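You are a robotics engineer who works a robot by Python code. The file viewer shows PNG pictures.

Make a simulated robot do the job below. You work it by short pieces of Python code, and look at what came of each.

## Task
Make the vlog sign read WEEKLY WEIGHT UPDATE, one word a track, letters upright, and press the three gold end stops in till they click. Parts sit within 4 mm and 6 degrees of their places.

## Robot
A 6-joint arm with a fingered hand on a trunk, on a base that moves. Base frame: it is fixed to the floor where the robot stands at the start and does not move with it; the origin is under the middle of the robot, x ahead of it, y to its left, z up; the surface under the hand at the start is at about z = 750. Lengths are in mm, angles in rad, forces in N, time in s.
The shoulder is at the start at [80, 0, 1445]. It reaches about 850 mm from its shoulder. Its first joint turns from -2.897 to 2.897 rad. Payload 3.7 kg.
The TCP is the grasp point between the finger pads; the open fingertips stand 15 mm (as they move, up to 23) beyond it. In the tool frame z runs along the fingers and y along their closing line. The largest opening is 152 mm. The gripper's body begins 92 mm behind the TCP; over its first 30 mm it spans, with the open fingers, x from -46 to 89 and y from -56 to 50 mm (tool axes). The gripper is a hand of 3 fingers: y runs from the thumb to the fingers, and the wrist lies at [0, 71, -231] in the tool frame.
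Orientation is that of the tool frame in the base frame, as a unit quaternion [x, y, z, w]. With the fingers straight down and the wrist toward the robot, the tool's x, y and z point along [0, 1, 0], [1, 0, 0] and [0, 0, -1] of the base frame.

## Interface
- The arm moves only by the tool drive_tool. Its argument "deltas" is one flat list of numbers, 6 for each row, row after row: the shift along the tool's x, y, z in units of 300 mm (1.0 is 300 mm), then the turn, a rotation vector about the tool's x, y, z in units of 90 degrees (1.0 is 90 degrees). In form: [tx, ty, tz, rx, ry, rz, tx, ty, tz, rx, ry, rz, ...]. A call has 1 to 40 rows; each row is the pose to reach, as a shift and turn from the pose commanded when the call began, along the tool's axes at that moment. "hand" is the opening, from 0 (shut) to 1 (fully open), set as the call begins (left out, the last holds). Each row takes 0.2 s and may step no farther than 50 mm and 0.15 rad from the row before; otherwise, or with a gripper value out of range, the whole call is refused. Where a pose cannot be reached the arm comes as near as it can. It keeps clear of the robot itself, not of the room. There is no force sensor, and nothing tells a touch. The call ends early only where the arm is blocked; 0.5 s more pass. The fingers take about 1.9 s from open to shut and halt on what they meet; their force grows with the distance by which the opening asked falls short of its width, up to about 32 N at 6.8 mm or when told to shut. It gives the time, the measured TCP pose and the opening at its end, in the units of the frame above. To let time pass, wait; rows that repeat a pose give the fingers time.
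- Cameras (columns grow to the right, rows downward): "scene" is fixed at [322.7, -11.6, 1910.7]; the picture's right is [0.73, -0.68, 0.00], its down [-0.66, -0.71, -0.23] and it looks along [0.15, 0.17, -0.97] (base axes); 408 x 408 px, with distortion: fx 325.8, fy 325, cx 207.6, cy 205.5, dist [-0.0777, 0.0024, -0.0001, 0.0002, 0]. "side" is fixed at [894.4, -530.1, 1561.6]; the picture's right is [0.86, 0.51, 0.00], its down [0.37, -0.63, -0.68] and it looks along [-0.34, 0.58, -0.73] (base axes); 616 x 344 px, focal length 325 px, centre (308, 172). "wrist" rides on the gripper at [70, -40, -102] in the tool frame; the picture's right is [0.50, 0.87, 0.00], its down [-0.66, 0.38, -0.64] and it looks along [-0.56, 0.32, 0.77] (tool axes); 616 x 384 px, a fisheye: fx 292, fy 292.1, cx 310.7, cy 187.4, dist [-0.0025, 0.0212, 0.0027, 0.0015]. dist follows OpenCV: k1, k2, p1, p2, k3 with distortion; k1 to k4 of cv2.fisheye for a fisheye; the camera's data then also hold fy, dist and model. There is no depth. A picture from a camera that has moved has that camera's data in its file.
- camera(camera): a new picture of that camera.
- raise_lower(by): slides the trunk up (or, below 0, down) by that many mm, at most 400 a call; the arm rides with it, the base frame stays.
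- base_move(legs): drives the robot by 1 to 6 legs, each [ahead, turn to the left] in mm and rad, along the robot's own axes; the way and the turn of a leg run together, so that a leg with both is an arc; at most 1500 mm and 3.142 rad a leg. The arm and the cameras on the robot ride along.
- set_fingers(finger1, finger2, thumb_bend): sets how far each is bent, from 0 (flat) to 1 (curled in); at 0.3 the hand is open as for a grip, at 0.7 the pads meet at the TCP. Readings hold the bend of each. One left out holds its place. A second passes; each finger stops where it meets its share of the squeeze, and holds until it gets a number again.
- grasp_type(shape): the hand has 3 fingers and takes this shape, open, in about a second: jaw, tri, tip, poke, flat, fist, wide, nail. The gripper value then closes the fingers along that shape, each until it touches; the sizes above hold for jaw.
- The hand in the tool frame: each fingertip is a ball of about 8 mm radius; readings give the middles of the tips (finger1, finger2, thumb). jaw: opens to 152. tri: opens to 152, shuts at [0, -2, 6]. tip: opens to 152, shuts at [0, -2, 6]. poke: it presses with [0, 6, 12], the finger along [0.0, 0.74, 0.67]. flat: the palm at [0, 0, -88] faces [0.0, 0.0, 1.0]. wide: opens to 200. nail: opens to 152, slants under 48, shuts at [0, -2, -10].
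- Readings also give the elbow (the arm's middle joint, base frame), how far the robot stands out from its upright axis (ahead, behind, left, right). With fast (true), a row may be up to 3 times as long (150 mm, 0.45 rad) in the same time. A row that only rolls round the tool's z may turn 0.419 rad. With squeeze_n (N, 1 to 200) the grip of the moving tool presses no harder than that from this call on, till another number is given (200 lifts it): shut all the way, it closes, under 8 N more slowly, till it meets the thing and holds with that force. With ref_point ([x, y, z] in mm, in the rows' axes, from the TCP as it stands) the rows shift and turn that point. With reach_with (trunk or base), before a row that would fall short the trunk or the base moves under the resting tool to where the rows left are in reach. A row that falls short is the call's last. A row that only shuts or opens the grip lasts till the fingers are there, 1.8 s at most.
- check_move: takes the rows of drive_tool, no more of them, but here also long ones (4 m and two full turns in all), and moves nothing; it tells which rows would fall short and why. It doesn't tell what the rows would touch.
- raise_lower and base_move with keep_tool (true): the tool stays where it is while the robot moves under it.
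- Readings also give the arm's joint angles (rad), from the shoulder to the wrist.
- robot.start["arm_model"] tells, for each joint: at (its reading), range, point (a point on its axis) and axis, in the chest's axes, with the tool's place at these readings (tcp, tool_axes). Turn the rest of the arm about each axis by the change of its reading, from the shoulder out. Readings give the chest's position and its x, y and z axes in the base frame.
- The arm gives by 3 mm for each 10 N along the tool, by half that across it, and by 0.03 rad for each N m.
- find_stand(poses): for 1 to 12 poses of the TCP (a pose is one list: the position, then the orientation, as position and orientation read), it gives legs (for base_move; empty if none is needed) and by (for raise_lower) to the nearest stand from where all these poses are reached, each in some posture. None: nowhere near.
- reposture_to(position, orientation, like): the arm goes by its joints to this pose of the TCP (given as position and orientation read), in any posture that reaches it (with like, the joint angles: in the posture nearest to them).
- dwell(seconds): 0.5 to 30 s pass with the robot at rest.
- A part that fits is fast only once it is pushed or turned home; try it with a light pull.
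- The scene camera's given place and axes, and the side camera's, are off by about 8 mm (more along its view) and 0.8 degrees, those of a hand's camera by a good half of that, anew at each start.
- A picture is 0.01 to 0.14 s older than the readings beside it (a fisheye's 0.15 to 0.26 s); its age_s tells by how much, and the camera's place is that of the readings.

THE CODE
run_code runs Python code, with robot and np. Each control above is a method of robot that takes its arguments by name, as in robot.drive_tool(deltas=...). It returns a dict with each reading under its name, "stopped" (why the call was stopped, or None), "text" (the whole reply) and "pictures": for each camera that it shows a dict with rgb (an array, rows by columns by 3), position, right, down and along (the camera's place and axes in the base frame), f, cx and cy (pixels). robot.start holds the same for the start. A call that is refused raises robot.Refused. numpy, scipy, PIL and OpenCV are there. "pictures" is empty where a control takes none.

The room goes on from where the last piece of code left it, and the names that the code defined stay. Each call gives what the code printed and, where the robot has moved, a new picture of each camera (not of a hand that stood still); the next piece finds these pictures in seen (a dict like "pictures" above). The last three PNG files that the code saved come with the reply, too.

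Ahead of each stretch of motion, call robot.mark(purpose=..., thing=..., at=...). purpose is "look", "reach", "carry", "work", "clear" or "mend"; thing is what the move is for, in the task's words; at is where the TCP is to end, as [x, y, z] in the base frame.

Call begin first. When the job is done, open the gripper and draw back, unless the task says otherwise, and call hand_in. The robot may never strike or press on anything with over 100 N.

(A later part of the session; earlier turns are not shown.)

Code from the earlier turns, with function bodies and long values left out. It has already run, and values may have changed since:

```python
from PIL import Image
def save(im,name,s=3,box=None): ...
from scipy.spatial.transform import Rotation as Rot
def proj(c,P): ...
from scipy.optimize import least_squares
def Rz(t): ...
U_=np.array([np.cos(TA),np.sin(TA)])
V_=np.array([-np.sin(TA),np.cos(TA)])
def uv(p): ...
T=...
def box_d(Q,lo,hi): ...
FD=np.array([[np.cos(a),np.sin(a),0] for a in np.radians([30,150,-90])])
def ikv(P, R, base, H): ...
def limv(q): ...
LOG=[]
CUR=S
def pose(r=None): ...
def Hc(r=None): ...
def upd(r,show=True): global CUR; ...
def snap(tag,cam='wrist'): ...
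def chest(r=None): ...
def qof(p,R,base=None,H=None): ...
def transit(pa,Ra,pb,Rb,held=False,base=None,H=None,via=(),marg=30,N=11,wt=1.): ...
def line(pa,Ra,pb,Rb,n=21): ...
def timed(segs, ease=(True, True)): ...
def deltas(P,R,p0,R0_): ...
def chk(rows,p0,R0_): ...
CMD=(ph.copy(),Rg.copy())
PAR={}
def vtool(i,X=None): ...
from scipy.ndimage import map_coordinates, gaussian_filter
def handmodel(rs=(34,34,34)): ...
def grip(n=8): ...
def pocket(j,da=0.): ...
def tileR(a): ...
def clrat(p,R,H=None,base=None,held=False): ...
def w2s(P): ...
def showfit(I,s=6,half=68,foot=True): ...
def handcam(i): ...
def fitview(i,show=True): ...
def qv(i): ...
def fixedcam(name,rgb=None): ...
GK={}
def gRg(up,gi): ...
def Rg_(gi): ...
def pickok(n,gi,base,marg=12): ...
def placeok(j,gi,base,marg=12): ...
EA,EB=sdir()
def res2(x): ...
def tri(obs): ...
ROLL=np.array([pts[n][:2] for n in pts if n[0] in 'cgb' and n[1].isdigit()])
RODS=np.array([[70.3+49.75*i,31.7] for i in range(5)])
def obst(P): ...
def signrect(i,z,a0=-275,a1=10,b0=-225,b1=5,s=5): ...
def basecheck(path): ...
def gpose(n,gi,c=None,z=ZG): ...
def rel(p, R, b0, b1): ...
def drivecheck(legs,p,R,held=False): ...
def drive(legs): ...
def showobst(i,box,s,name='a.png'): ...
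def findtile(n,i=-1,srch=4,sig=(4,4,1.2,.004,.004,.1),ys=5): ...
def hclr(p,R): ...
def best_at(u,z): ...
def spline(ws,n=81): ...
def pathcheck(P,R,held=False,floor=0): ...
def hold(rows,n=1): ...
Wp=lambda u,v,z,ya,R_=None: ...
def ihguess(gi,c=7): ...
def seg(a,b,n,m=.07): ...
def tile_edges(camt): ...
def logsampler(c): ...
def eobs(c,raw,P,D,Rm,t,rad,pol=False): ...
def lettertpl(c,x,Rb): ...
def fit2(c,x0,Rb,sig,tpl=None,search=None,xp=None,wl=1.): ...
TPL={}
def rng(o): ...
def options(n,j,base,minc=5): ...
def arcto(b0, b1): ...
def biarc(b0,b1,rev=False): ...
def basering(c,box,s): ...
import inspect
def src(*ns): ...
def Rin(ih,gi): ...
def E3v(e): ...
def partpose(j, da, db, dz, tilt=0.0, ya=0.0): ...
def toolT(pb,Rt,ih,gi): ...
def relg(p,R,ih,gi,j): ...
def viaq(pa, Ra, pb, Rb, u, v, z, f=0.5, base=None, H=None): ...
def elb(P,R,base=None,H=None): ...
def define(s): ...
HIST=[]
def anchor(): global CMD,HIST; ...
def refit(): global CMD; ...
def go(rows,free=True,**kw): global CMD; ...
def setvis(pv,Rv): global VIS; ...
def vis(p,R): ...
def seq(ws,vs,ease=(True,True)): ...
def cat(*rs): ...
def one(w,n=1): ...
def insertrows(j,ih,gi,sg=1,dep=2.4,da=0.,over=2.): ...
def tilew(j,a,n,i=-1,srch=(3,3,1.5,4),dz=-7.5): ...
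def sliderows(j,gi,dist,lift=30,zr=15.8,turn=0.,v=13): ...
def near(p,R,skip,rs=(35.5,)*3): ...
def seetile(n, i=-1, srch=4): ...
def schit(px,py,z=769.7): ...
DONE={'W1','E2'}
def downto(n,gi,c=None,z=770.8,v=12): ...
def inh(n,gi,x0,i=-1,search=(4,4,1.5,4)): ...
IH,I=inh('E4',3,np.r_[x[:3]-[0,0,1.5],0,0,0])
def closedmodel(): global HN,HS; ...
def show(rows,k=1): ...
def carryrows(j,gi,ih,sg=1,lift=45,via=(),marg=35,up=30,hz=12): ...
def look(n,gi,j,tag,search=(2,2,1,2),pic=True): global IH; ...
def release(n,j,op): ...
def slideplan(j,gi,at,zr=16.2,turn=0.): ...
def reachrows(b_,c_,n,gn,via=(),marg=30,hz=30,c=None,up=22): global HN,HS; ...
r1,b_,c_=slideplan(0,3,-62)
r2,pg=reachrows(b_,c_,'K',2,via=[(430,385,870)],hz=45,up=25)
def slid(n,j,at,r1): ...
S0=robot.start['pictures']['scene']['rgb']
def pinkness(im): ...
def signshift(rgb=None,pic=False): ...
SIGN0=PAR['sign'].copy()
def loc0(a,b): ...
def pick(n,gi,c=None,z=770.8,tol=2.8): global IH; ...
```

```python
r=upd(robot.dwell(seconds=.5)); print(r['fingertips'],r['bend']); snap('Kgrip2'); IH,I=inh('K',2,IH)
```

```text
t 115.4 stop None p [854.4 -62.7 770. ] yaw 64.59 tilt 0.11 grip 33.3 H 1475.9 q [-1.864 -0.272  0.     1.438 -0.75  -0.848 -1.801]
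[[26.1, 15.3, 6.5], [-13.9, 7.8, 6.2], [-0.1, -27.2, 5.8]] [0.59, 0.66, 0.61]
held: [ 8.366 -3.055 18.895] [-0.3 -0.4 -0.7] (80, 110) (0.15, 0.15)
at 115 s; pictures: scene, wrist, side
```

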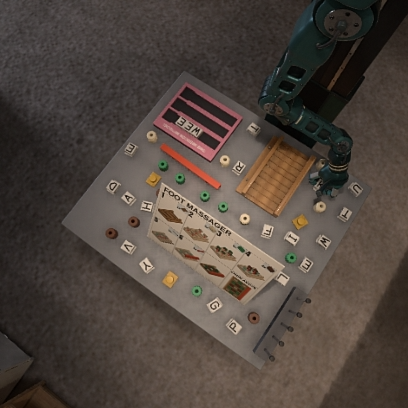

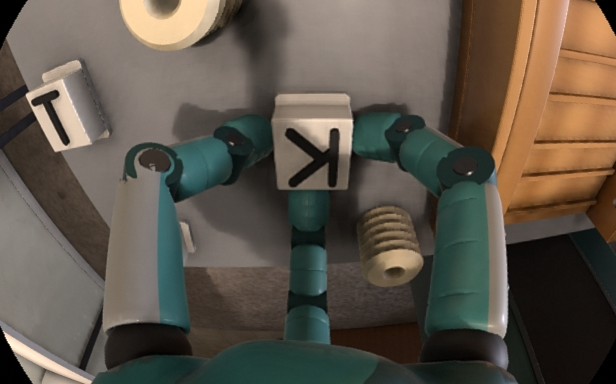

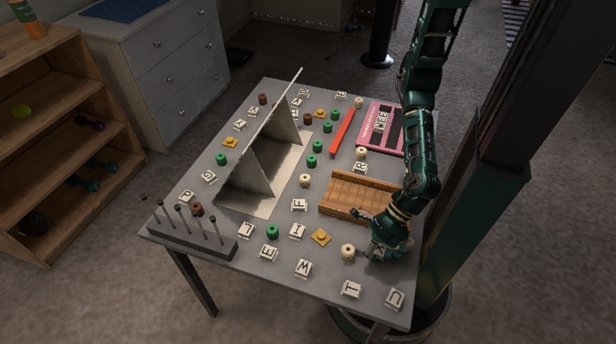

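```python
r=upd(robot.dwell(seconds=.6)); print(r['fingertips'],r['bend']); snap('Kgrip3'); IH,I=inh('K',2,IH,search=(5,5,1.5,4)); Image.fromarray(showfit(I,5,80)).save('b.png')
```

```text
t 116.0 stop None p [854.4 -62.7 770. ] yaw 64.59 tilt 0.11 grip 28.5 H 1475.9 q [-1.864 -0.272  0.     1.438 -0.75  -0.848 -1.801]
[[26.1, 15.3, 6.5], [-7.3, 3.3, 6.8], [-0.1, -27.2, 5.8]] [0.59, 0.7, 0.61]
held: [15.091 -7.086 19.075] [-0.1 -0.4 -0.9] (77, 110) (0.1, 0.16)
at 116 s; pictures: scene, wrist, side, b.png
```

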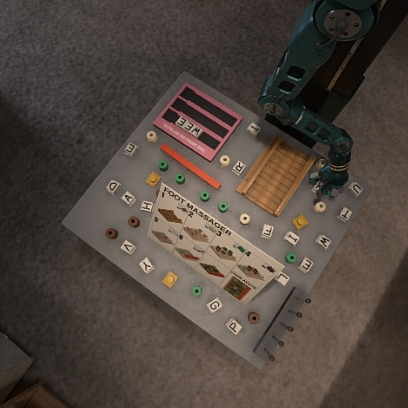

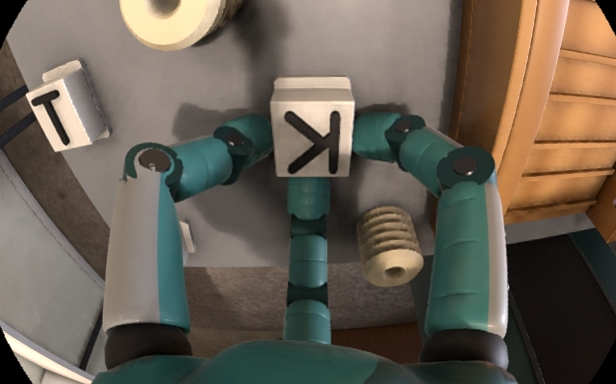

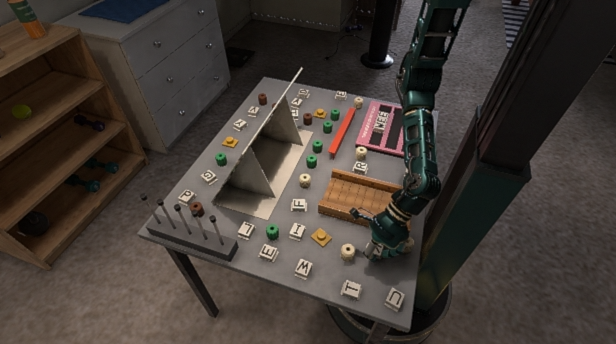

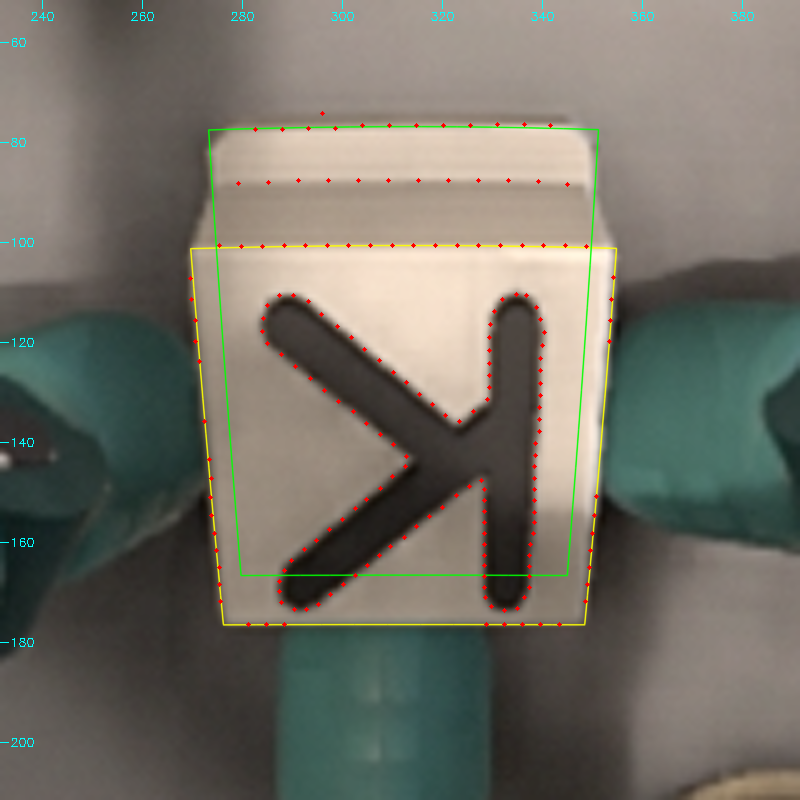

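```python
r=upd(robot.dwell(seconds=.5)); print(r['fingertips'],r['bend']); snap('Kgrip4'); IH,I=inh('K',2,IH,search=(3,3,1.5,4)); print(r['text'])
```

```text
t 116.5 stop None p [854.4 -62.7 770. ] yaw 64.59 tilt 0.11 grip 28.9 H 1475.9 q [-1.864 -0.272  0.     1.438 -0.75  -0.848 -1.801]
[[25.3, 13.9, 6.1], [-3.8, 2.8, 4.0], [0.5, -25.2, 6.2]] [0.59, 0.72, 0.61]
held: [18.962 -9.293 18.805] [-0.3 -1.3 -1. ] (74, 110) (0.21, 0.26)
time: 116.5
position: [854.4, -62.7, 770.0]
orientation: [0.22, 0.976, -0.001, 0.0]
grip_width: 28.9
shape: jaw
bend: [0.59, 0.72, 0.61]
fingertips: [[25.3, 13.9, 6.1], [-3.8, 2.8, 4.0], [0.5, -25.2, 6.2]]
joint angles: [-1.864, -0.272, 0.0, 1.438, -0.75, -0.848, -1.801]
elbow: [783.0, 202.7, 1136.0]
trunk travel left (down, up): [-835.0, 5.0]
robot x, y, heading: [883.5, 167.7, -2.965]
stands out: [268.0, 268.0, 304.0, 304.0]
chest position: [887.0, 167.3, 1475.9]
chest axes: [[-0.9835, -0.1811, 0.0], [0.1811, -0.9835, 0.0], [0.0, 0.0, 1.0]]
at 116 s; pictures: scene, wrist, side
```

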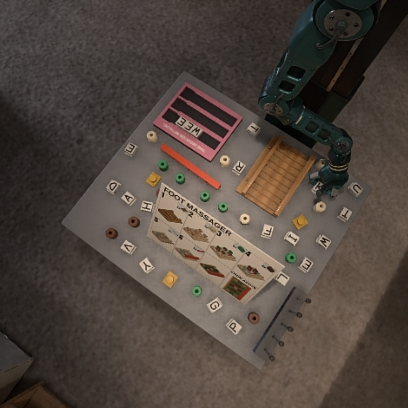

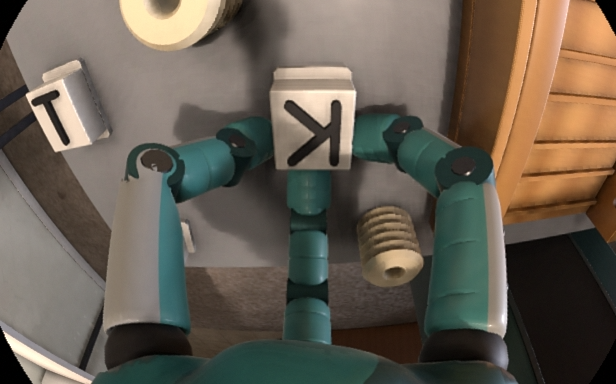

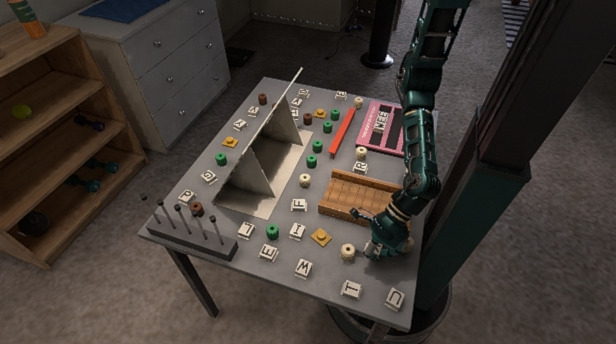

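```python
def sep(gi):
    m,k=GK[gi]; t=np.array(CUR['fingertips']); o=[i for i in range(3) if i!=m]; ax=np.cross(FD[m],[0,0,1.]); return abs((t[o[0]]-t[o[1]])@ax)
def pick(n,gi,c=None,z=770.8,tol=2.8):
    global IH
    x,I=downto(n,gi,c,z); im=showfit(I,4,70); m,k=GK[gi]; e=x[:3]-ihguess(gi,(7 if k%2==0 else 6) if c is None else c)[:3]
    if np.abs(e[:2]).max()>tol or abs(e[2])>2.2 or CUR['stopped']: print('OFF',e); Image.fromarray(im).save('b.png'); return False
    return close(n,gi,im)
def close(n,gi,im=None):
    global IH
    m,k=GK[gi]; r=grip(8); w=50 if k%2 else 54
    for _ in range(4):
        if sep(gi)<w-2: break
        r=upd(robot.dwell(seconds=.6),False); print('  waiting',r['fingertips'],'sep %.1f'%sep(gi))
    t=np.array(CUR['fingertips']); o=[i for i in range(3) if i!=m]; mid=t[o].mean(0); cen=FD[m]*(t[m]@FD[m]-(26 if k%2 else 22.8))+(mid-FD[m]*(mid@FD[m]))*[1,1,0]
    snap(n+'grip'); IH,I=inh(n,gi,np.r_[cen[:2],18,0,0,0]); i2=showfit(I,4,70); Image.fromarray(i2 if im is None else np.hstack([im,i2])).save('b.png'); DONE.add(n); return sep(gi)<w-2
print(sep(2))
rows=carryrows(0,2,IH,lift=55,via=[(430,385,870)]); t=robot.check_move(deltas=deltas(*rows,*CMD))['text']; print(t[:100])
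if 'every row' in t:
    robot.mark(purpose='carry',thing='letter K',at=[float(x) for x in pocket(0)+[0,0,15]])
    r=go(rows); print(r['fingertips']); look('K',2,0,'hov',search=(3,3,1.5,4))
```

```text
46.26159328797155
transit: clearance [22. 35. 38. 36. 35. 35. 35. 35. 40. 44. 29.] min 22 max tilt 13 z [825. 853. 854. 853. 850. 835.] q6 -1.98>-1.98 lim 0.66
every row is in reach
fingertips at the last pose, as now bent (base frame): [[631.0, 512.0, 797.0],
t 123.2 stop None p [613.3 536.2 803. ] yaw 250.31 tilt 5.84 grip 28.3 H 1475.9 q [ 1.206  0.333  0.     0.876 -0.616 -0.824 -1.88 ]
  off the aim [ 0.2  2.1 -1.8] now off command [ 0.1  2.  -1.5] [-0.04  0.1   0.16]
[[24.0, 13.8, 4.6], [-4.0, 1.5, 5.1], [-0.3, -24.6, 4.6]]
view 40 257 pts rms 0.24 corr [ 0.486 -0.736  1.011  0.003  0.    -0.002] sd [0.094 0.094 0.246]
held: [18.899 -9.58  17.825] [-0.6 -1.1 -0.7] (73, 109) (0.28, 0.19)
part vs pocket: along 1.12 across 0.95 above rim 12.62 | rot about along 7.0 across 0.3 yaw -0.3 | TCP above rim 32.5
at 123 s; pictures: scene, wrist, side, b.png
```

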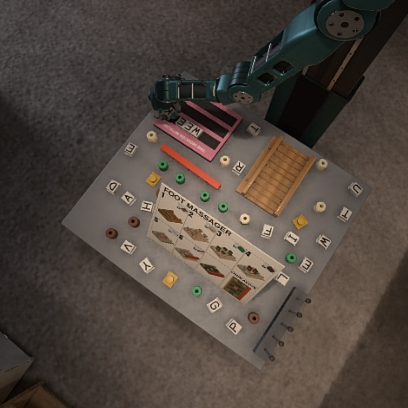

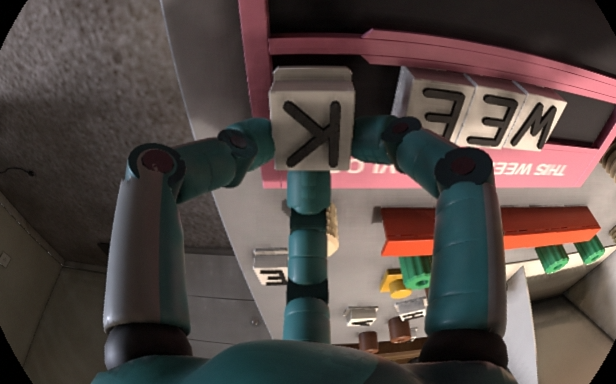

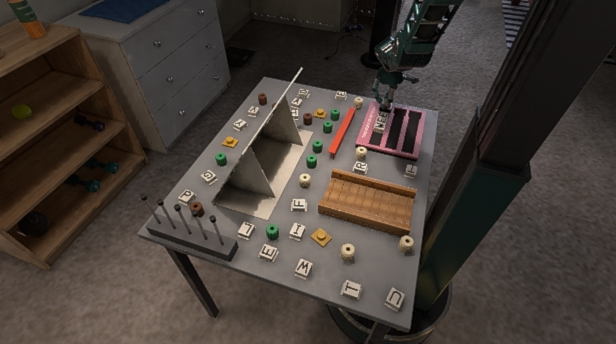

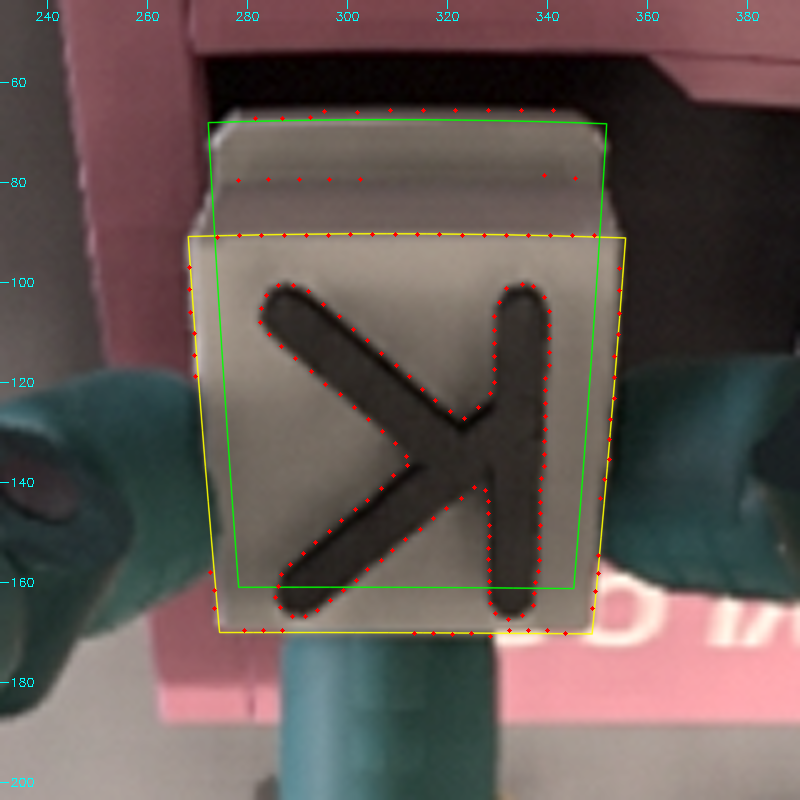

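```python
def put(n,gi,j,op,dep=3.3,sg=1,da=0.):
    rows=insertrows(j,IH,gi,sg,dep,da); r=go(rows,free=False); print(r['fingertips']); d,a=look(n,gi,j,'in')
    if r['stopped'] or d[2]>-.9 or abs(a[0])>2.5 or abs(d[1])>1.9 or d[2]+abs(np.radians(a[0]))*24>-.4: print('NOT IN'); return None
    robot.mark(purpose='work',thing='letter '+n[0],at=[float(x) for x in CMD[0]-E3v(EA)*65])
    return release(n,j,op)
xt=put('K',2,0,47)
```

```text
t 125.7 stop None p [614.  532.4 787.2] yaw 250.42 tilt 1.53 grip 28.9 H 1475.9 q [ 1.133  0.45   0.     0.574 -0.866 -0.798 -1.632]
  off the aim [ 0.9 -0.4  1.1] now off command [ 0.9 -0.4  1.1] [ 0.02 -0.22  0.12]
[[24.0, 13.8, 4.6], [-4.1, 2.1, 3.8], [-0.3, -24.6, 4.6]]
view 41 231 pts rms 0.28 corr [ 0.486 -0.052 -0.194  0.005 -0.004 -0.001] sd [0.084 0.094 0.248]
held: [18.788 -9.255 17.93 ] [-1.5 -2.3 -0.6] (64, 109) (0.27, 0.2)
part vs pocket: along -1.02 across -1.60 above rim -2.26 | rot about along 1.0 across 0.1 yaw -0.0 | TCP above rim 15.0
t 127.4 stop None p [613.4 533.8 786.9] yaw 250.55 tilt 1.20 grip 52.3 H 1475.9 q [ 1.134  0.452  0.     0.574 -0.862 -0.792 -1.639]
  off the aim [0.3 1.  0.8] now off command [0.3 1.  0.8] [0.08 0.12 0.25]
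[[26.9, 15.2, 5.2], [-23.6, 13.5, 4.1], [0.0, -35.8, 5.9]]
view 42 244 pts rms 0.27 corr [ 1.139 -0.168  0.318  0.001 -0.004 -0.001] sd [0.079 0.08  0.228]
K in track: along -2.2 across -0.5 z -6.7 rot [ 0.1 -0.9  2.3] (94, 110) (0.21, 0.21)
at 127 s; pictures: scene, wrist, side, b.png
```

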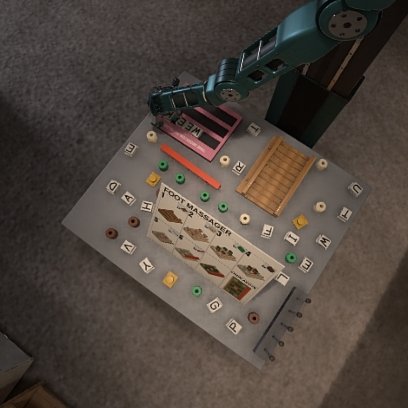

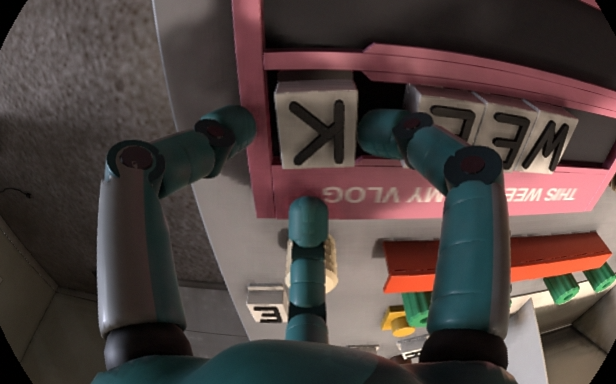

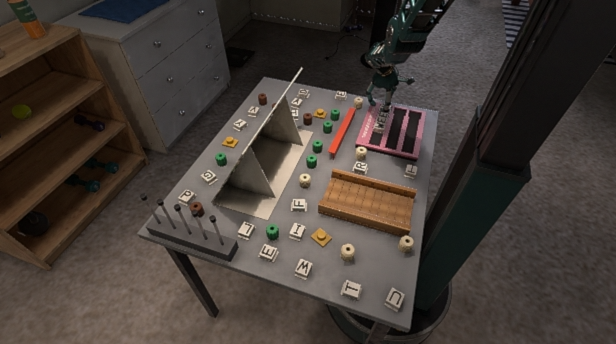

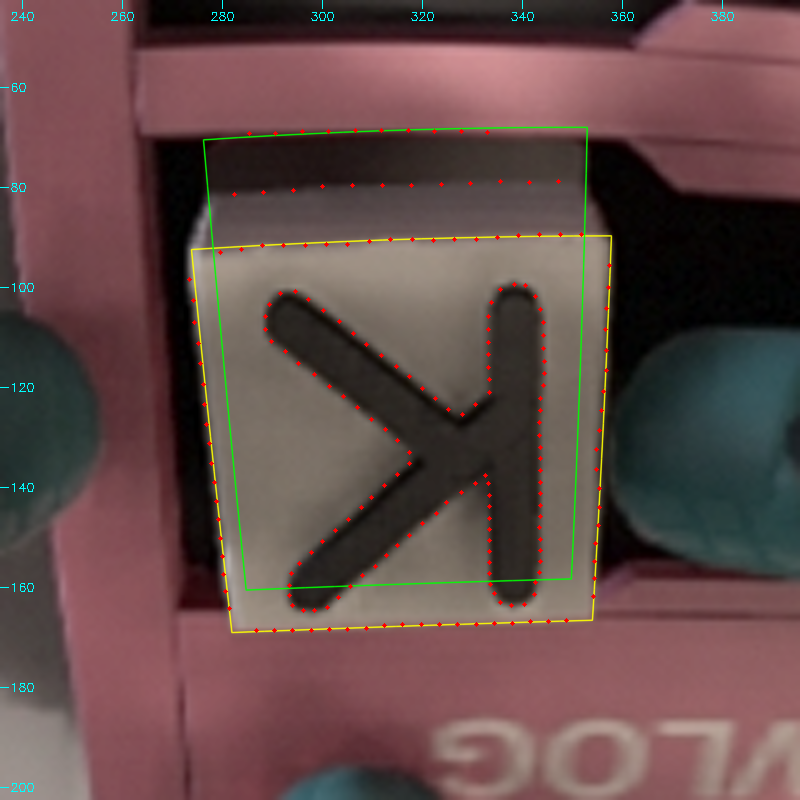

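```python
def nearv(p,R,skip,rs=(35.5,)*3):
    Hs,Hn=handmodel(rs); B=Hs[:,:3]@R.T+p; D=obst(B)
    s=w2s(B); D['sign']=box_d(np.c_[s,B[:,2]],(-PAR['sdim'][0],-PAR['sdim'][1],750),(0,0,772))
    for n,t in T.items():
        if n==skip or n in DONE: continue
        Q=(B-[t[0],t[1],751])@tileR(np.radians(t[2])); D[n]=box_d(Q,(-19.5,-24,0),(19.5,24,19))
    return min((v-Hs[:,3]).min() for v in D.values())
b=chest(); print(uv(T['L'][:2]))
for g_ in range(12):
    m,k=GK[g_]; pg,Rg=gpose('L',g_,z=771); rs=(35.5 if k%2==0 else 33,)*3
    print(g_,k,near(pg,Rg,'L',rs),'|',rng(pickok('L',g_,b)),rng(placeok(0,g_,b)))
```

```text
[298.911 104.773]
0 3  | None (1340, 1420, -1.1121613215173114)
1 2 rods:5(f1_-44) block:1(f1_-16) roll:2(f0_-16) E3:19(f0_-5) | (1280, 1360, -1.3038885297407181) (1260, 1460, -1.387898170809017)
2 1 rods:14(f1_-44) block:-9(f1_-16) roll:8(f0_-30) | (1160, 1400, -1.6440467487266541) (1160, 1474, -1.782248488030098)
3 0 card:3(brk) rods:19(body-128) block:7(f1_-16) | (1160, 1420, -2.1599852482748374) (1200, 1474, -2.5626258576180985)
4 3 card:-9(cam) | (1440, 1440, -2.9360228522356384) (1140, 1474, 2.5565967433526766)
5 2 card:-4(fl1.0) rods:5(f2_-44) block:1(f2_-16) roll:2(f1_-16) E3:19(f1_-5) | None (1160, 1474, 1.8558963447478127)
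6 1 card:-42(fl1.0) rods:3(cam) block:-9(f2_-16) roll:8(f1_-30) | None (1240, 1440, 1.4990224725384713)
7 0 card:-28(fl0.7) rods:-5(brk) block:7(f2_-16) | None (1340, 1400, 1.1530911962923356)
8 3 card:-13(fl0.7) rods:6(cam) | None None
9 2 card:16(fl0.7) rods:5(f0_-44) block:1(f0_-16) roll:2(f2_-16) E3:19(f2_-5) | None None
10 1 rods:14(f0_-44) block:-9(f0_-16) roll:8(f2_-30) | None None
11 0 rods:15(fl0.3) block:7(f0_-16) | None None
at 127 s; pictures: none, as the robot has not moved
```

```python
def gpose2(n,gi,x,z=771.):
    # x: c, side shift, yaw, tilt about x, tilt about y (deg)
    t=T[n]; R0=gRg(t[2],gi); m=GK[gi][0]; sd_=R0@np.cross(FD[m],[0,0,1.])
    R=Rot.from_rotvec(np.radians([x[3],x[4],0])).as_matrix()@Rz(np.radians(x[2]))@R0
    tip=np.r_[t[:2],z-6]+R0@FD[m]*x[0]+sd_*x[1]; return tip-R[:,2]*6,R
def tiletip(p,R,n,r):
    t=T[n]; B=(FD*r+[0,0,6])@R.T+p; Q=(B-[t[0],t[1],751])@tileR(np.radians(t[2])); Q2=Q.copy(); Q2[:,2]=10
    return (box_d(Q2,(-17,-19,0),(17,19,19))-8).min(),Q[:,2]
def bestgrasp(n,gi,r,tmax=3.5,ymax=7,cap=14,N=4000,cr=(3,8)):
    rg=np.random.default_rng(0); out=[]
    def sc(x):
        p,R=gpose2(n,gi,x); tc,_=tiletip(p,R,n,r); c=min(nearv(p,R,n,(r,)*3),nearv(p+[0,0,20],R,n,(r,)*3))
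        return min(c,cap)-max(0,2.8-tc)*6-np.hypot(x[3],x[4])*.5-abs(x[2])*.15-max(0,np.hypot(x[3],x[4])-tmax)*5-max(0,abs(x[2])-ymax)*3-max(0,cr[0]-x[0])*3-max(0,x[0]-cr[1])*3,c,tc
    from scipy.optimize import minimize
    for _ in range(6):
        x0=np.array([rg.uniform(*cr),0,rg.uniform(-ymax,ymax),rg.uniform(-2,2),rg.uniform(-2,2)]); o=minimize(lambda x:-sc(x)[0],x0,method='Nelder-Mead',options=dict(maxfev=500,initial_simplex=np.vstack([x0,x0+np.diag([2,1,3,2,2])]))); out.append((o.fun,o.x))
    x=min(out,key=lambda a:a[0])[1]; p,R=gpose2(n,gi,x); print(n,gi,x.round(1),np.round(sc(x),1),near(p,R,n,(r,)*3),'tip heights',tiletip(p,R,n,r)[1].round(1)); return x
xL=bestgrasp('L',3,35.5)
p_,R_=gpose2('L',3,xL)
for H in (1475,1440,1420,1400,1380):
    o=[]
    for dz in (0,45,100):
        q=qof(p_+[0,0,dz],R_,H=H); o.append(None if q is None else (q[3].round(2),limv(q[None])[0].round(2),clrat(p_+[0,0,dz],R_,H=H)[0]))
    print(H,o)
```

```text
L 3 [ 3.  -2.6 -5.7 -2.   2.9] [6.5 9.1 2.8] card:19(brk) block:9(f1_-16) tip heights [12.1 14.  15.9]
1475 [None, (np.float64(0.7), np.float64(0.67), 'hand -3 arm 56'), (np.float64(1.1), np.float64(0.97), 'hand -14 arm 82')]
1440 [(np.float64(0.58), np.float64(0.54), 'hand 15 arm 54'), (np.float64(0.98), np.float64(0.95), 'hand -3 arm 56'), (np.float64(1.27), np.float64(0.87), 'hand -14 arm 82')]
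1420 [(np.float64(0.8), np.float64(0.76), 'hand 15 arm 54'), (np.float64(1.1), np.float64(0.97), 'hand -3 arm 56'), (np.float64(1.36), np.float64(0.82), 'hand -14 arm 82')]
1400 [(np.float64(0.95), np.float64(0.92), 'hand 15 arm 54'), (np.float64(1.2), np.float64(0.91), 'hand -3 arm 56'), (np.float64(1.43), np.float64(0.77), 'hand -14 arm 82')]
1380 [(np.float64(1.07), np.float64(0.99), 'hand 15 arm 54'), (np.float64(1.3), np.float64(0.86), 'hand -3 arm 56'), (np.float64(1.5), np.float64(0.71), 'hand -14 arm 82')]
at 127 s; pictures: none, as the robot has not moved
```

```python
print(uv(ROLL).round(0)); print(RODS)
for g_ in (0,11):
  for H in (1420,1400,1380,1360,1340,1320,1300,1260):
    p_,R_=gpose('L',g_,z=771); q,ok,*_=ikv(p_[None],R_[None],b,np.array([H*1.]))
    print(g_,H,ok,q.round(2),limv(q).round(2),clrat(p_,R_,H=H)[0] if ok[0] else '')
```

```text
[[459. 793.]
 [392. 688.]
 [386. 606.]
 [384. 493.]
 [388. 418.]
 [396. 329.]
 [537. 511.]
 [734. 207.]
 [589. 130.]
 [374. 121.]
 [138. 112.]
 [ 95. 325.]
 [161. 647.]
 [ 82. 687.]
 [301. 627.]]
[[ 70.3   31.7 ]
 [120.05  31.7 ]
 [169.8   31.7 ]
 [219.55  31.7 ]
 [269.3   31.7 ]]
0 1420 [False] [[-0.76  0.78  0.    0.24 -0.49 -1.54 -0.67]] [0.2] 
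0 1400 [False] [[-0.76  0.8   0.    0.24 -0.49 -1.56 -0.69]] [0.2] 
0 1380 [False] [[-0.76  0.83  0.    0.24 -0.49 -1.58 -0.7 ]] [0.2] 
0 1360 [False] [[-0.76  0.85  0.    0.24 -0.49 -1.6  -0.71]] [0.2] 
0 1340 [False] [[-0.76  0.88  0.    0.24 -0.49 -1.63 -0.72]] [0.2] 
0 1320 [ True] [[-0.76  0.76  0.    0.58 -0.51 -1.82 -0.83]] [0.19] hand 22 arm 49
0 1300 [ True] [[-0.76  0.71  0.    0.75 -0.53 -1.93 -0.89]] [0.08] hand 22 arm 49
0 1260 [ True] [[-0.76  0.68  0.    0.96 -0.57 -2.08 -1.  ]] [-0.08] hand 22 arm 49
11 1420 [False] [[-0.7   0.81  0.    0.24 -0.23 -1.7  -0.31]] [0.2] 
11 1400 [False] [[-0.7   0.83  0.    0.24 -0.23 -1.73 -0.32]] [0.2] 
11 1380 [False] [[-0.7   0.85  0.    0.24 -0.23 -1.75 -0.32]] [0.2] 
11 1360 [False] [[-0.7   0.88  0.    0.24 -0.23 -1.77 -0.33]] [0.2] 
11 1340 [False] [[-0.7   0.91  0.    0.24 -0.23 -1.8  -0.34]] [0.2] 
11 1320 [False] [[-0.7   0.93  0.    0.24 -0.24 -1.83 -0.34]] [0.18] 
11 1300 [False] [[-0.7   0.96  0.    0.24 -0.24 -1.85 -0.35]] [0.15] 
11 1260 [ True] [[-0.7   0.85  0.    0.64 -0.27 -2.13 -0.43]] [-0.12] hand 9 arm 23
at 127 s; pictures: none, as the robot has not moved
```

```python
def slideplan(j,gi,at,op,zr=16.2,turn=0.):
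    p0,R0=CMD; pv=VIS[1]+VIS[0].T@(p0-VIS[2]); Rl=Rz(np.radians(turn))@gRg(np.degrees(PAR['sign'][2]),gi)
    al=((pv+(FD*(op/2+8)+[0,0,6])@Rl.T)-pocket(j))@E3v(EA); dist=al.max()-(at+24.5); print('fingers along',al.round(1),'slide %.1f'%dist)
    return sliderows(j,gi,dist,zr=zr,turn=turn)
r1,b_,c_=slideplan(0,2,-58,47)
UU=np.r_[U_[:2],0]; VV=np.r_[V_[:2],0]
xL=np.array([3.5,-2.,-4.5,-2.,2.2]); pL,RL=gpose2('L',3,xL); print(near(pL,RL,'L'),tiletip(pL,RL,'L',35.5))
HS,HN=handmodel((35,35,35))
A1_=(pL+UU*85+[0,0,52+75],RL); 
for dz in (0,25,50,75): print(dz,clrat(A1_[0]-[0,0,dz],RL,H=Hc()-dz))
ws=[(pL+UU*85+[0,0,52],RL),(pL+UU*35+[0,0,46],RL),(pL+UU*12+[0,0,22],RL),(pL,RL)]
Pp,Rp=spline(ws,21); print([round(nearv(a,b_r,'L'),0) for a,b_r in zip(Pp,Rp)])
P,RR=transit(*c_,*A1_,via=[viaq(*c_,*A1_,430,385,880)],marg=35)
r2=timed([(*line(*b_,*c_),22),(P,RR,45)]); chk(cat(r1,r2),*CMD); show(r2,2)
```

```text
fingers along [-26.1   1.1  28.4] slide 61.9
card:16(brk) block:9(f1_-16) (np.float64(3.039281984284333), array([12.321, 14.185, 15.494]))
0 ('hand 31 arm 158', array([-0.931,  0.143,  0.   ,  1.493, -0.63 , -1.23 , -2.04 ]))
25 ('hand 41 arm 146', array([-0.931,  0.143,  0.   ,  1.493, -0.63 , -1.23 , -2.04 ]))
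50 ('hand 44 arm 136', array([-0.931,  0.143,  0.   ,  1.493, -0.63 , -1.23 , -2.04 ]))
75 ('hand 21 arm 129', array([-0.931,  0.143,  0.   ,  1.493, -0.63 , -1.23 , -2.04 ]))
[np.float64(21.0), np.float64(19.0), np.float64(18.0), np.float64(17.0), np.float64(17.0), np.float64(16.0), np.float64(15.0), np.float64(14.0), np.float64(14.0), np.float64(14.0), np.float64(15.0), np.float64(15.0), np.float64(15.0), np.float64(16.0), np.float64(17.0), np.float64(16.0), np.float64(16.0), np.float64(15.0), np.float64(13.0), np.float64(11.0), np.float64(9.0)]
transit: clearance [21. 36. 37. 42. 47. 52. 59. 63. 51. 43. 31.] min 21 max tilt 3 z [818. 845. 855. 866. 880. 898.] q6 -1.85>-2.04 lim 0.65
26 rows; every row is in reach
fingertips at the last pose, as now bent (base frame): [[586.0, -153.0, 894.0], [581.0, -181.0, 902.0], [549.0, -178.0, 895.0]]
[[ 550  733  801  123  -78    0  102 -179]
 [ 535  702  829  108  -42    0   91 -192]
 [ 505  624  844   73    6    1   86 -197]
 [ 478  545  851   38   20    1   81 -195]
 [ 454  469  857   18    5    1   75 -189]
 [ 434  392  863   27  -13    1   68 -185]
 [ 415  312  872   55  -14    1   65 -186]
 [ 400  229  881   89    8    1   66 -191]
 [ 386  146  892  118   46    2   73 -199]
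 [ 381  107  898  130   67    3   78 -204]]
at 128 s; pictures: scene, wrist, side
```

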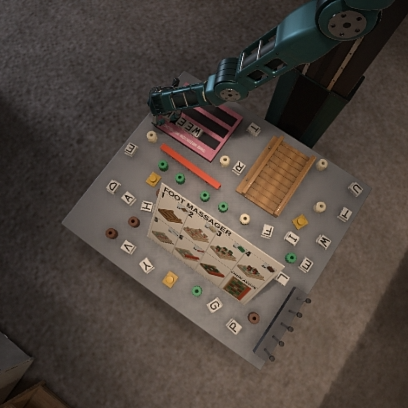

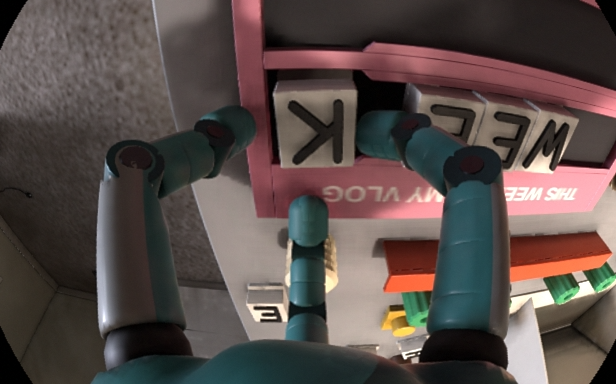

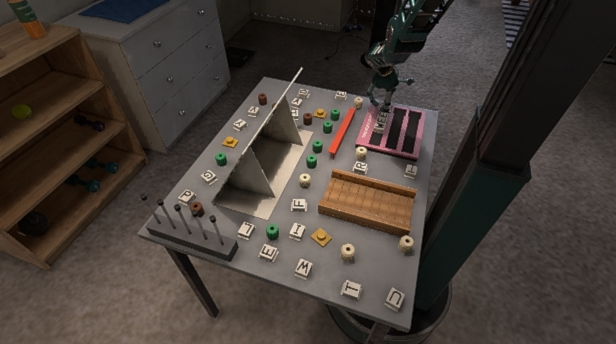

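```python
def trunk(by,**kw):
    global CMD
    r=upd(robot.raise_lower(by=float(by),**kw))
    if r['stopped'] or kw: anchor(); return r
    CMD=(CMD[0]+[0,0,by],CMD[1]); p,R=pose(); print('  off the aim',(p-CMD[0]).round(1))
    for h in HIST: h[4]*=.7
    HIST.append([CMD[0].copy(),CMD[1].copy(),p,R,1.]); refit(); return r
if slid('K',0,-57,r1):
    robot.mark(purpose='reach',thing='letter L',at=[float(x) for x in pL])
    r=go(r2,hand=55/152); r=trunk(-75); c=snap('Lhov'); showobst(len(LOG)-1,(0,0,616,384),2.4)
    x,I=seetile('L'); Image.fromarray(showfit(I,5,60)).save('b.png')
```

```text
t 129.2 stop None p [624.3 472.1 788.1] yaw 250.08 tilt 0.23 grip 47.9 H 1475.9 q [ 1.068  0.182  0.     1.021 -0.747 -0.949 -1.737]
  off the aim [-0.4  0.1  0.6] now off command [-0.4  0.1  0.6] [ 0.14  0.08 -0.23]
[[28.3, 16.9, 6.5], [-27.2, 15.4, 6.3], [0.6, -32.0, 5.3]]
view 43 286 pts rms 0.26 corr [ 0.351  4.547 -0.918  0.003  0.001 -0.003] sd [0.062 0.144 0.099]
K in track: along -54.7 across -0.8 z -6.9 rot [-0.4 -0.2  3. ] (85, 110) (0.26, 0.19)
t 133.3 stop None p [ 576.6 -173.4  899.7] yaw 6.86 tilt 2.90 grip 55.4 H 1475.9 q [-0.93   0.136  0.     1.513 -0.625 -1.239 -2.054]
  off the aim [0.1 1.1 1.7] now off command [0.  1.  1.4] [0.19 0.03 0.39]
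t 134.8 stop None p [ 576.8 -173.6  824.4] yaw 6.70 tilt 2.87 grip 55.4 H 1399.5 q [-0.93   0.134  0.     1.515 -0.623 -1.239 -2.051]
  off the aim [0.2 0.8 1.1]
L at [ 496.604 -191.446  750.214] up 279.0 moved [0.004 0.554] [22 22 22 22] rms 0.15
   all edges [ 496.798 -191.092  750.66 ] up 278.9 (111, 0) (0.11, 0)
at 135 s; pictures: scene, wrist, side, c.png, a.png, b.png
```

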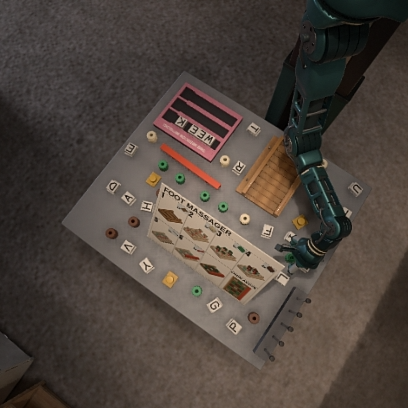

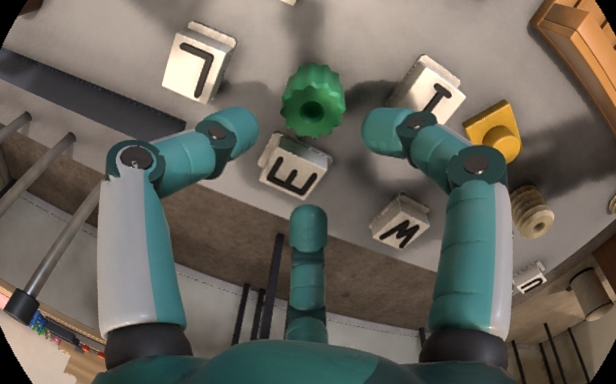

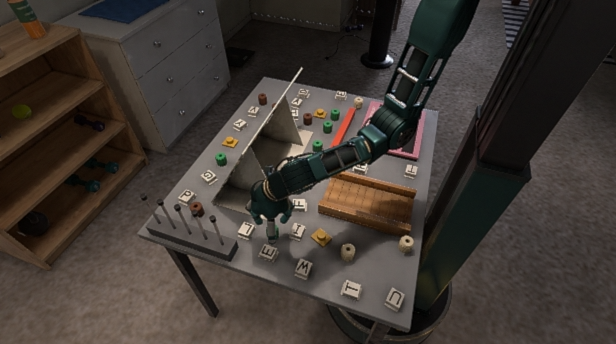

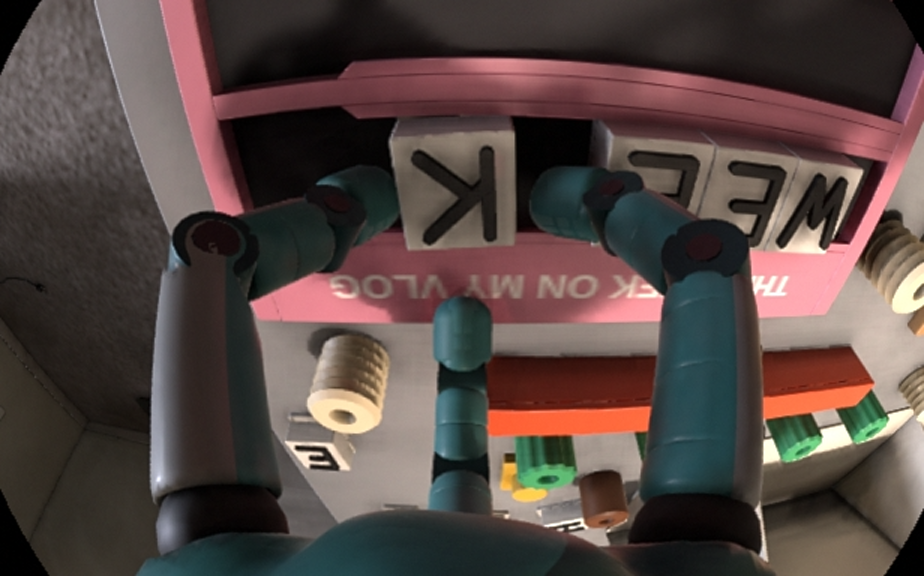

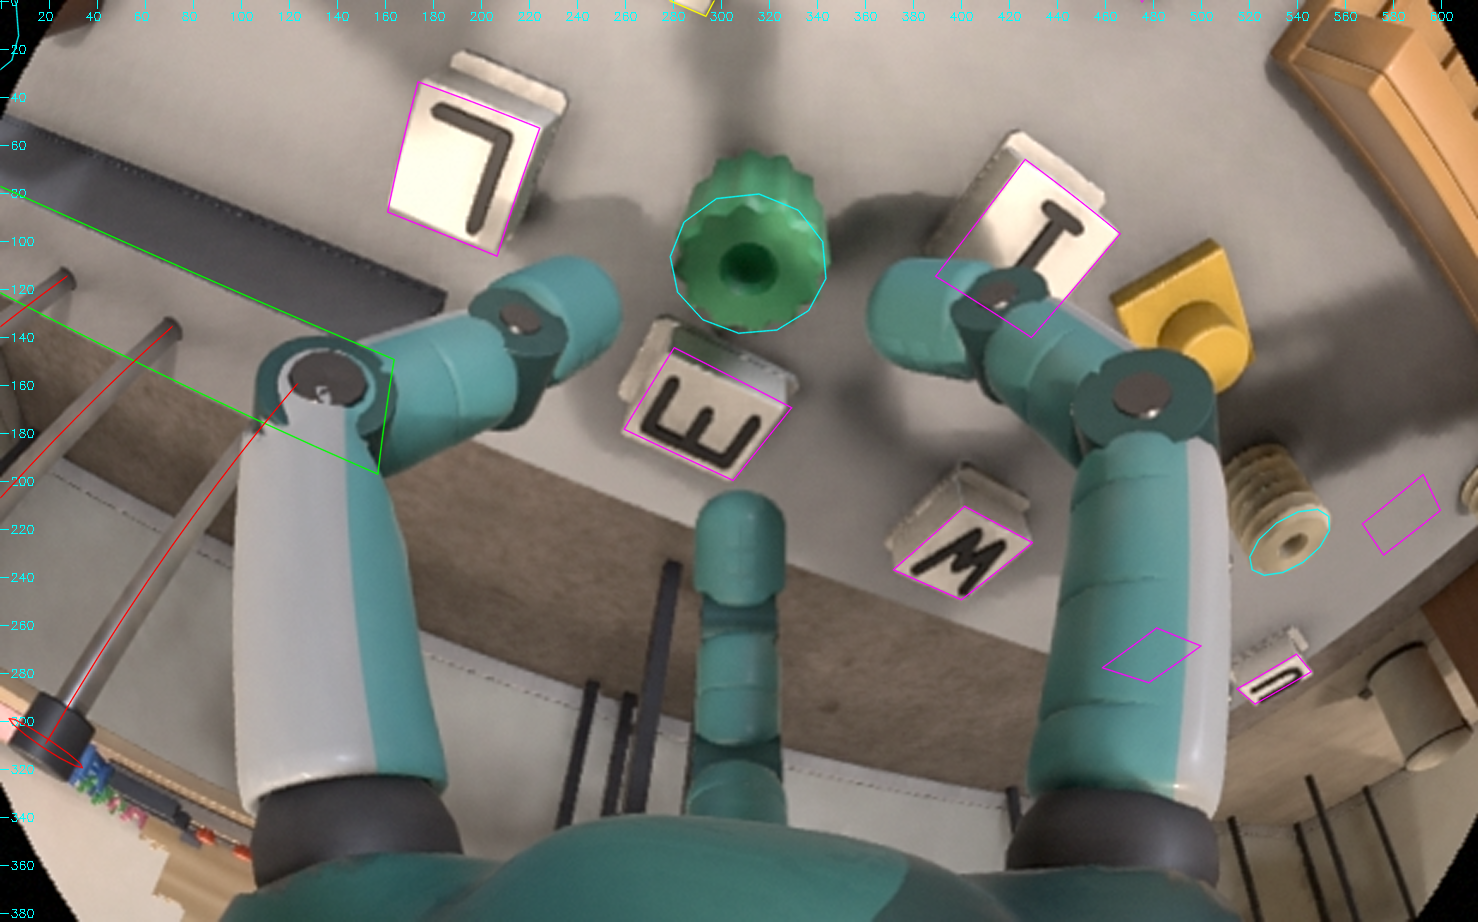

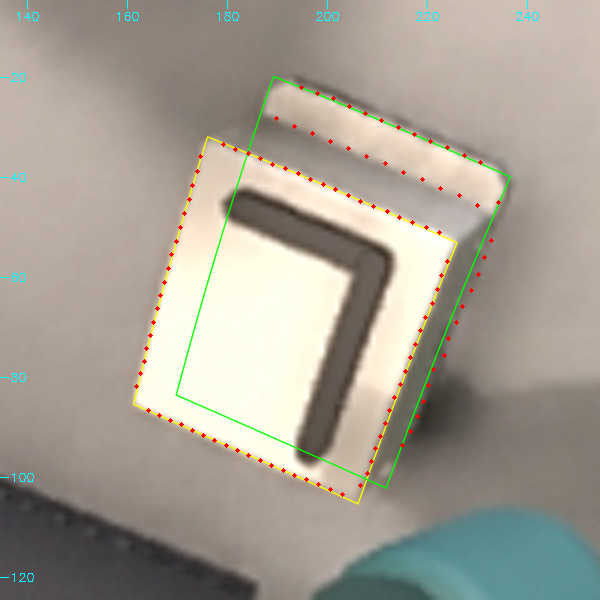

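```python
for n in ('E3','W2','I'):
    x,a,I_=findtile(n); 
xL=bestgrasp('L',3,35.5,tmax=2.5,ymax=4,cap=9)
for xx in (xL,np.array([3.5,-1.,-2.5,-1.5,2.0])):
    pL,RL=gpose2('L',3,xx); print(near(pL,RL,'L'),tiletip(pL,RL,'L',35.5))
```

```text
E3 at [ 591.026 -217.44   751.951] up 188.9 moved [-0.974 -1.04 ] [22 22 22 22] rms 0.25
W2 at [ 695.85  -206.989  752.881] up 277.6 moved [-1.45   1.011] [18 22 22 13] rms 0.16
I at [ 624.21  -119.219  751.074] up 100.3 moved [0.21  0.281] [22 15  0 11] rms 0.19
L 3 [ 3.  -0.9 -4.  -1.2  2.2] [6.1 8.  3.3] card:18(brk) block:8(f1_-16) tip heights [12.8 13.8 15.4]
card:18(brk) block:8(f1_-16) (np.float64(3.347530692705888), array([12.767, 13.806, 15.427]))
card:16(brk) block:9(f1_-16) (np.float64(3.4887557325886576), array([12.653, 14.013, 15.335]))
at 135 s; pictures: none, as the robot has not moved
```

```python
def atgrasp(n,gi):
    cc=snap(n+'down'); i=len(LOG)-1
    pv,Rv=vtool(i); tt=T[n]; x0=np.r_[Rv.T@(np.r_[tt[:2],PAR['zt'][0]]-pv),Rot.from_matrix(Rv.T@tileR(np.radians(tt[2]))@Rg_(gi).T).as_rotvec()]
    x,I=fit2(handcam(i),x0,Rg_(gi),np.array([2,2,1,.008,.008,.03])); TPL[n]=lettertpl(handcam(i),x,Rg_(gi))
    print('in hand frame',x[:3],np.degrees(x[3:]).round(1),'expected',x0[:3],I['cnt'],I['rms'],len(TPL[n][0])); return x,I
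pL,RL=gpose2('L',3,np.array([3.5,-1.,-2.5,-1.5,2.0]),z=770.8)
ws=[CMD,vis(pL+UU*35+[0,0,47],RL),vis(pL+UU*11+[0,0,22],RL),vis(pL,RL)]
Pp,Rp=spline(ws,41); print([int(nearv(a,b_r,'L')) for a,b_r in zip(Pp[::2],Rp[::2])])
rows=hold(timed([(Pp[:21],Rp[:21],20),(Pp[20:],Rp[20:],10)]))
r=go(rows); x,I=atgrasp('L',3); print('planned',RL.T@(np.r_[T['L'][:2],751]-pL)); showobst(len(LOG)-1,(0,0,616,384),2); imL=showfit(I,4,70); Image.fromarray(imL).save('b.png')
```

```text
[21, 19, 18, 17, 17, 16, 15, 14, 14, 14, 14, 14, 14, 16, 15, 15, 14, 13, 11, 9, 8]
t 136.9 stop None p [ 492.9 -190.   771.5] yaw 6.14 tilt 2.42 grip 55.4 H 1399.5 q [-0.763  0.38   0.     0.948 -0.668 -0.894 -1.983]
  off the aim [-0.   1.3  1.3] now off command [0.  1.1 1. ] [-0.1  -0.37 -0.01]
in hand frame [-0.505  4.114 20.833] [-2.2  2.6 -2.6] expected [-0.879  4.143 19.695] (65, 0) (0.25, 0) 88
planned [-0.542  4.057 19.672]
at 137 s; pictures: scene, wrist, side, a.png, b.png
```

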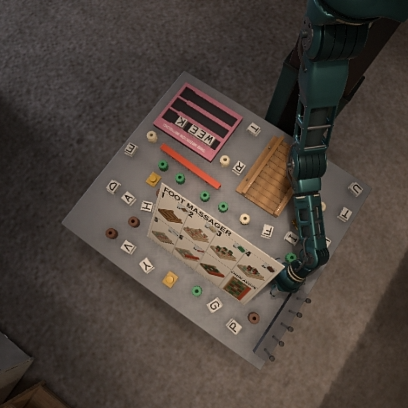

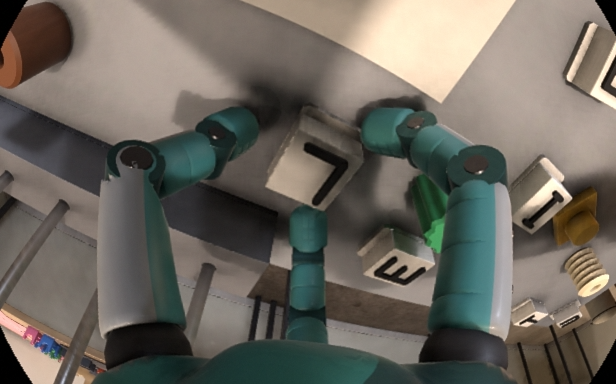

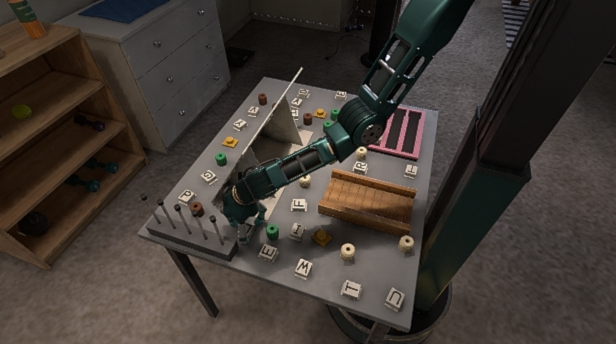

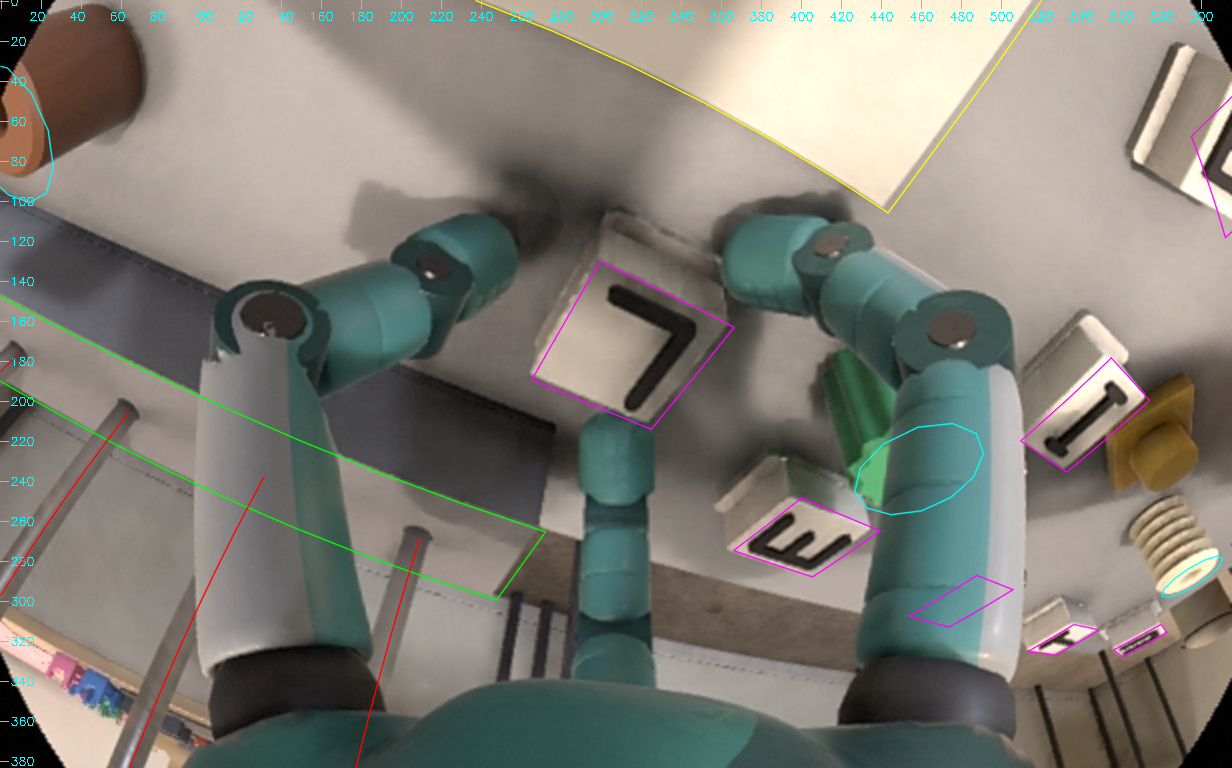

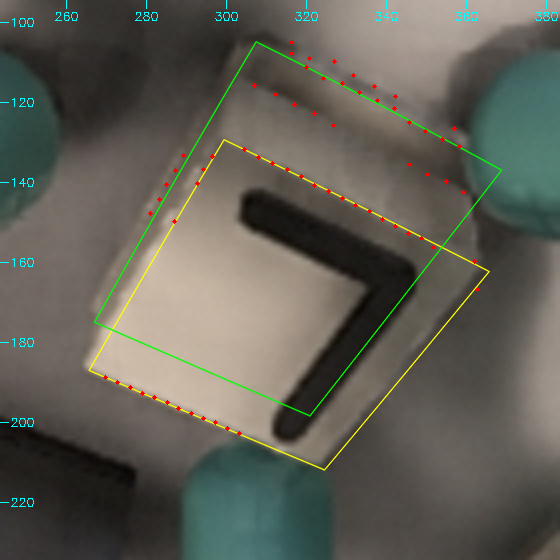

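```python
def grip(n=8,dz=0.):
    global CMD
    t=(CMD[0]+[0,0,dz],CMD[1]); r=go(one(t,2 if dz else 1),free=False,hand=0,squeeze_n=n); print('tips',r['fingertips'],r['bend']); return r
s_=inspect.getsource(close).replace('def close(n,gi,im=None)','def close(n,gi,im=None,dz=0.)').replace('grip(8)','grip(8,dz)'); define(s_)
print(close('L',3,imL,-1.2))
```

```text
t 137.8 stop None p [ 493.  -190.1  771. ] yaw 6.14 tilt 2.53 grip 37.7 H 1399.5 q [-0.763  0.382  0.     0.941 -0.672 -0.888 -1.977]
  off the aim [0.1 1.  1.7] now off command [0.1 1.  1.7] [-0.18 -0.3  -0.01]
tips [[25.8, 14.6, 7.1], [-26.4, 15.7, 7.0], [0.5, -25.6, 5.6]] [0.58, 0.58, 0.61]
  waiting [[27.0, 16.6, 5.8], [-27.7, 16.4, 6.1], [0.1, -15.0, 5.6]] sep 54.7
  waiting [[25.9, 15.1, 5.9], [-26.0, 15.1, 5.4], [-0.2, -13.8, 5.0]] sep 51.9
held: [ 0.262 10.143 17.122] [-0.8  2.3 -2.8] (44, 88) (0.32, 0.17)
True
at 139 s; pictures: scene, wrist, side, b.png
```

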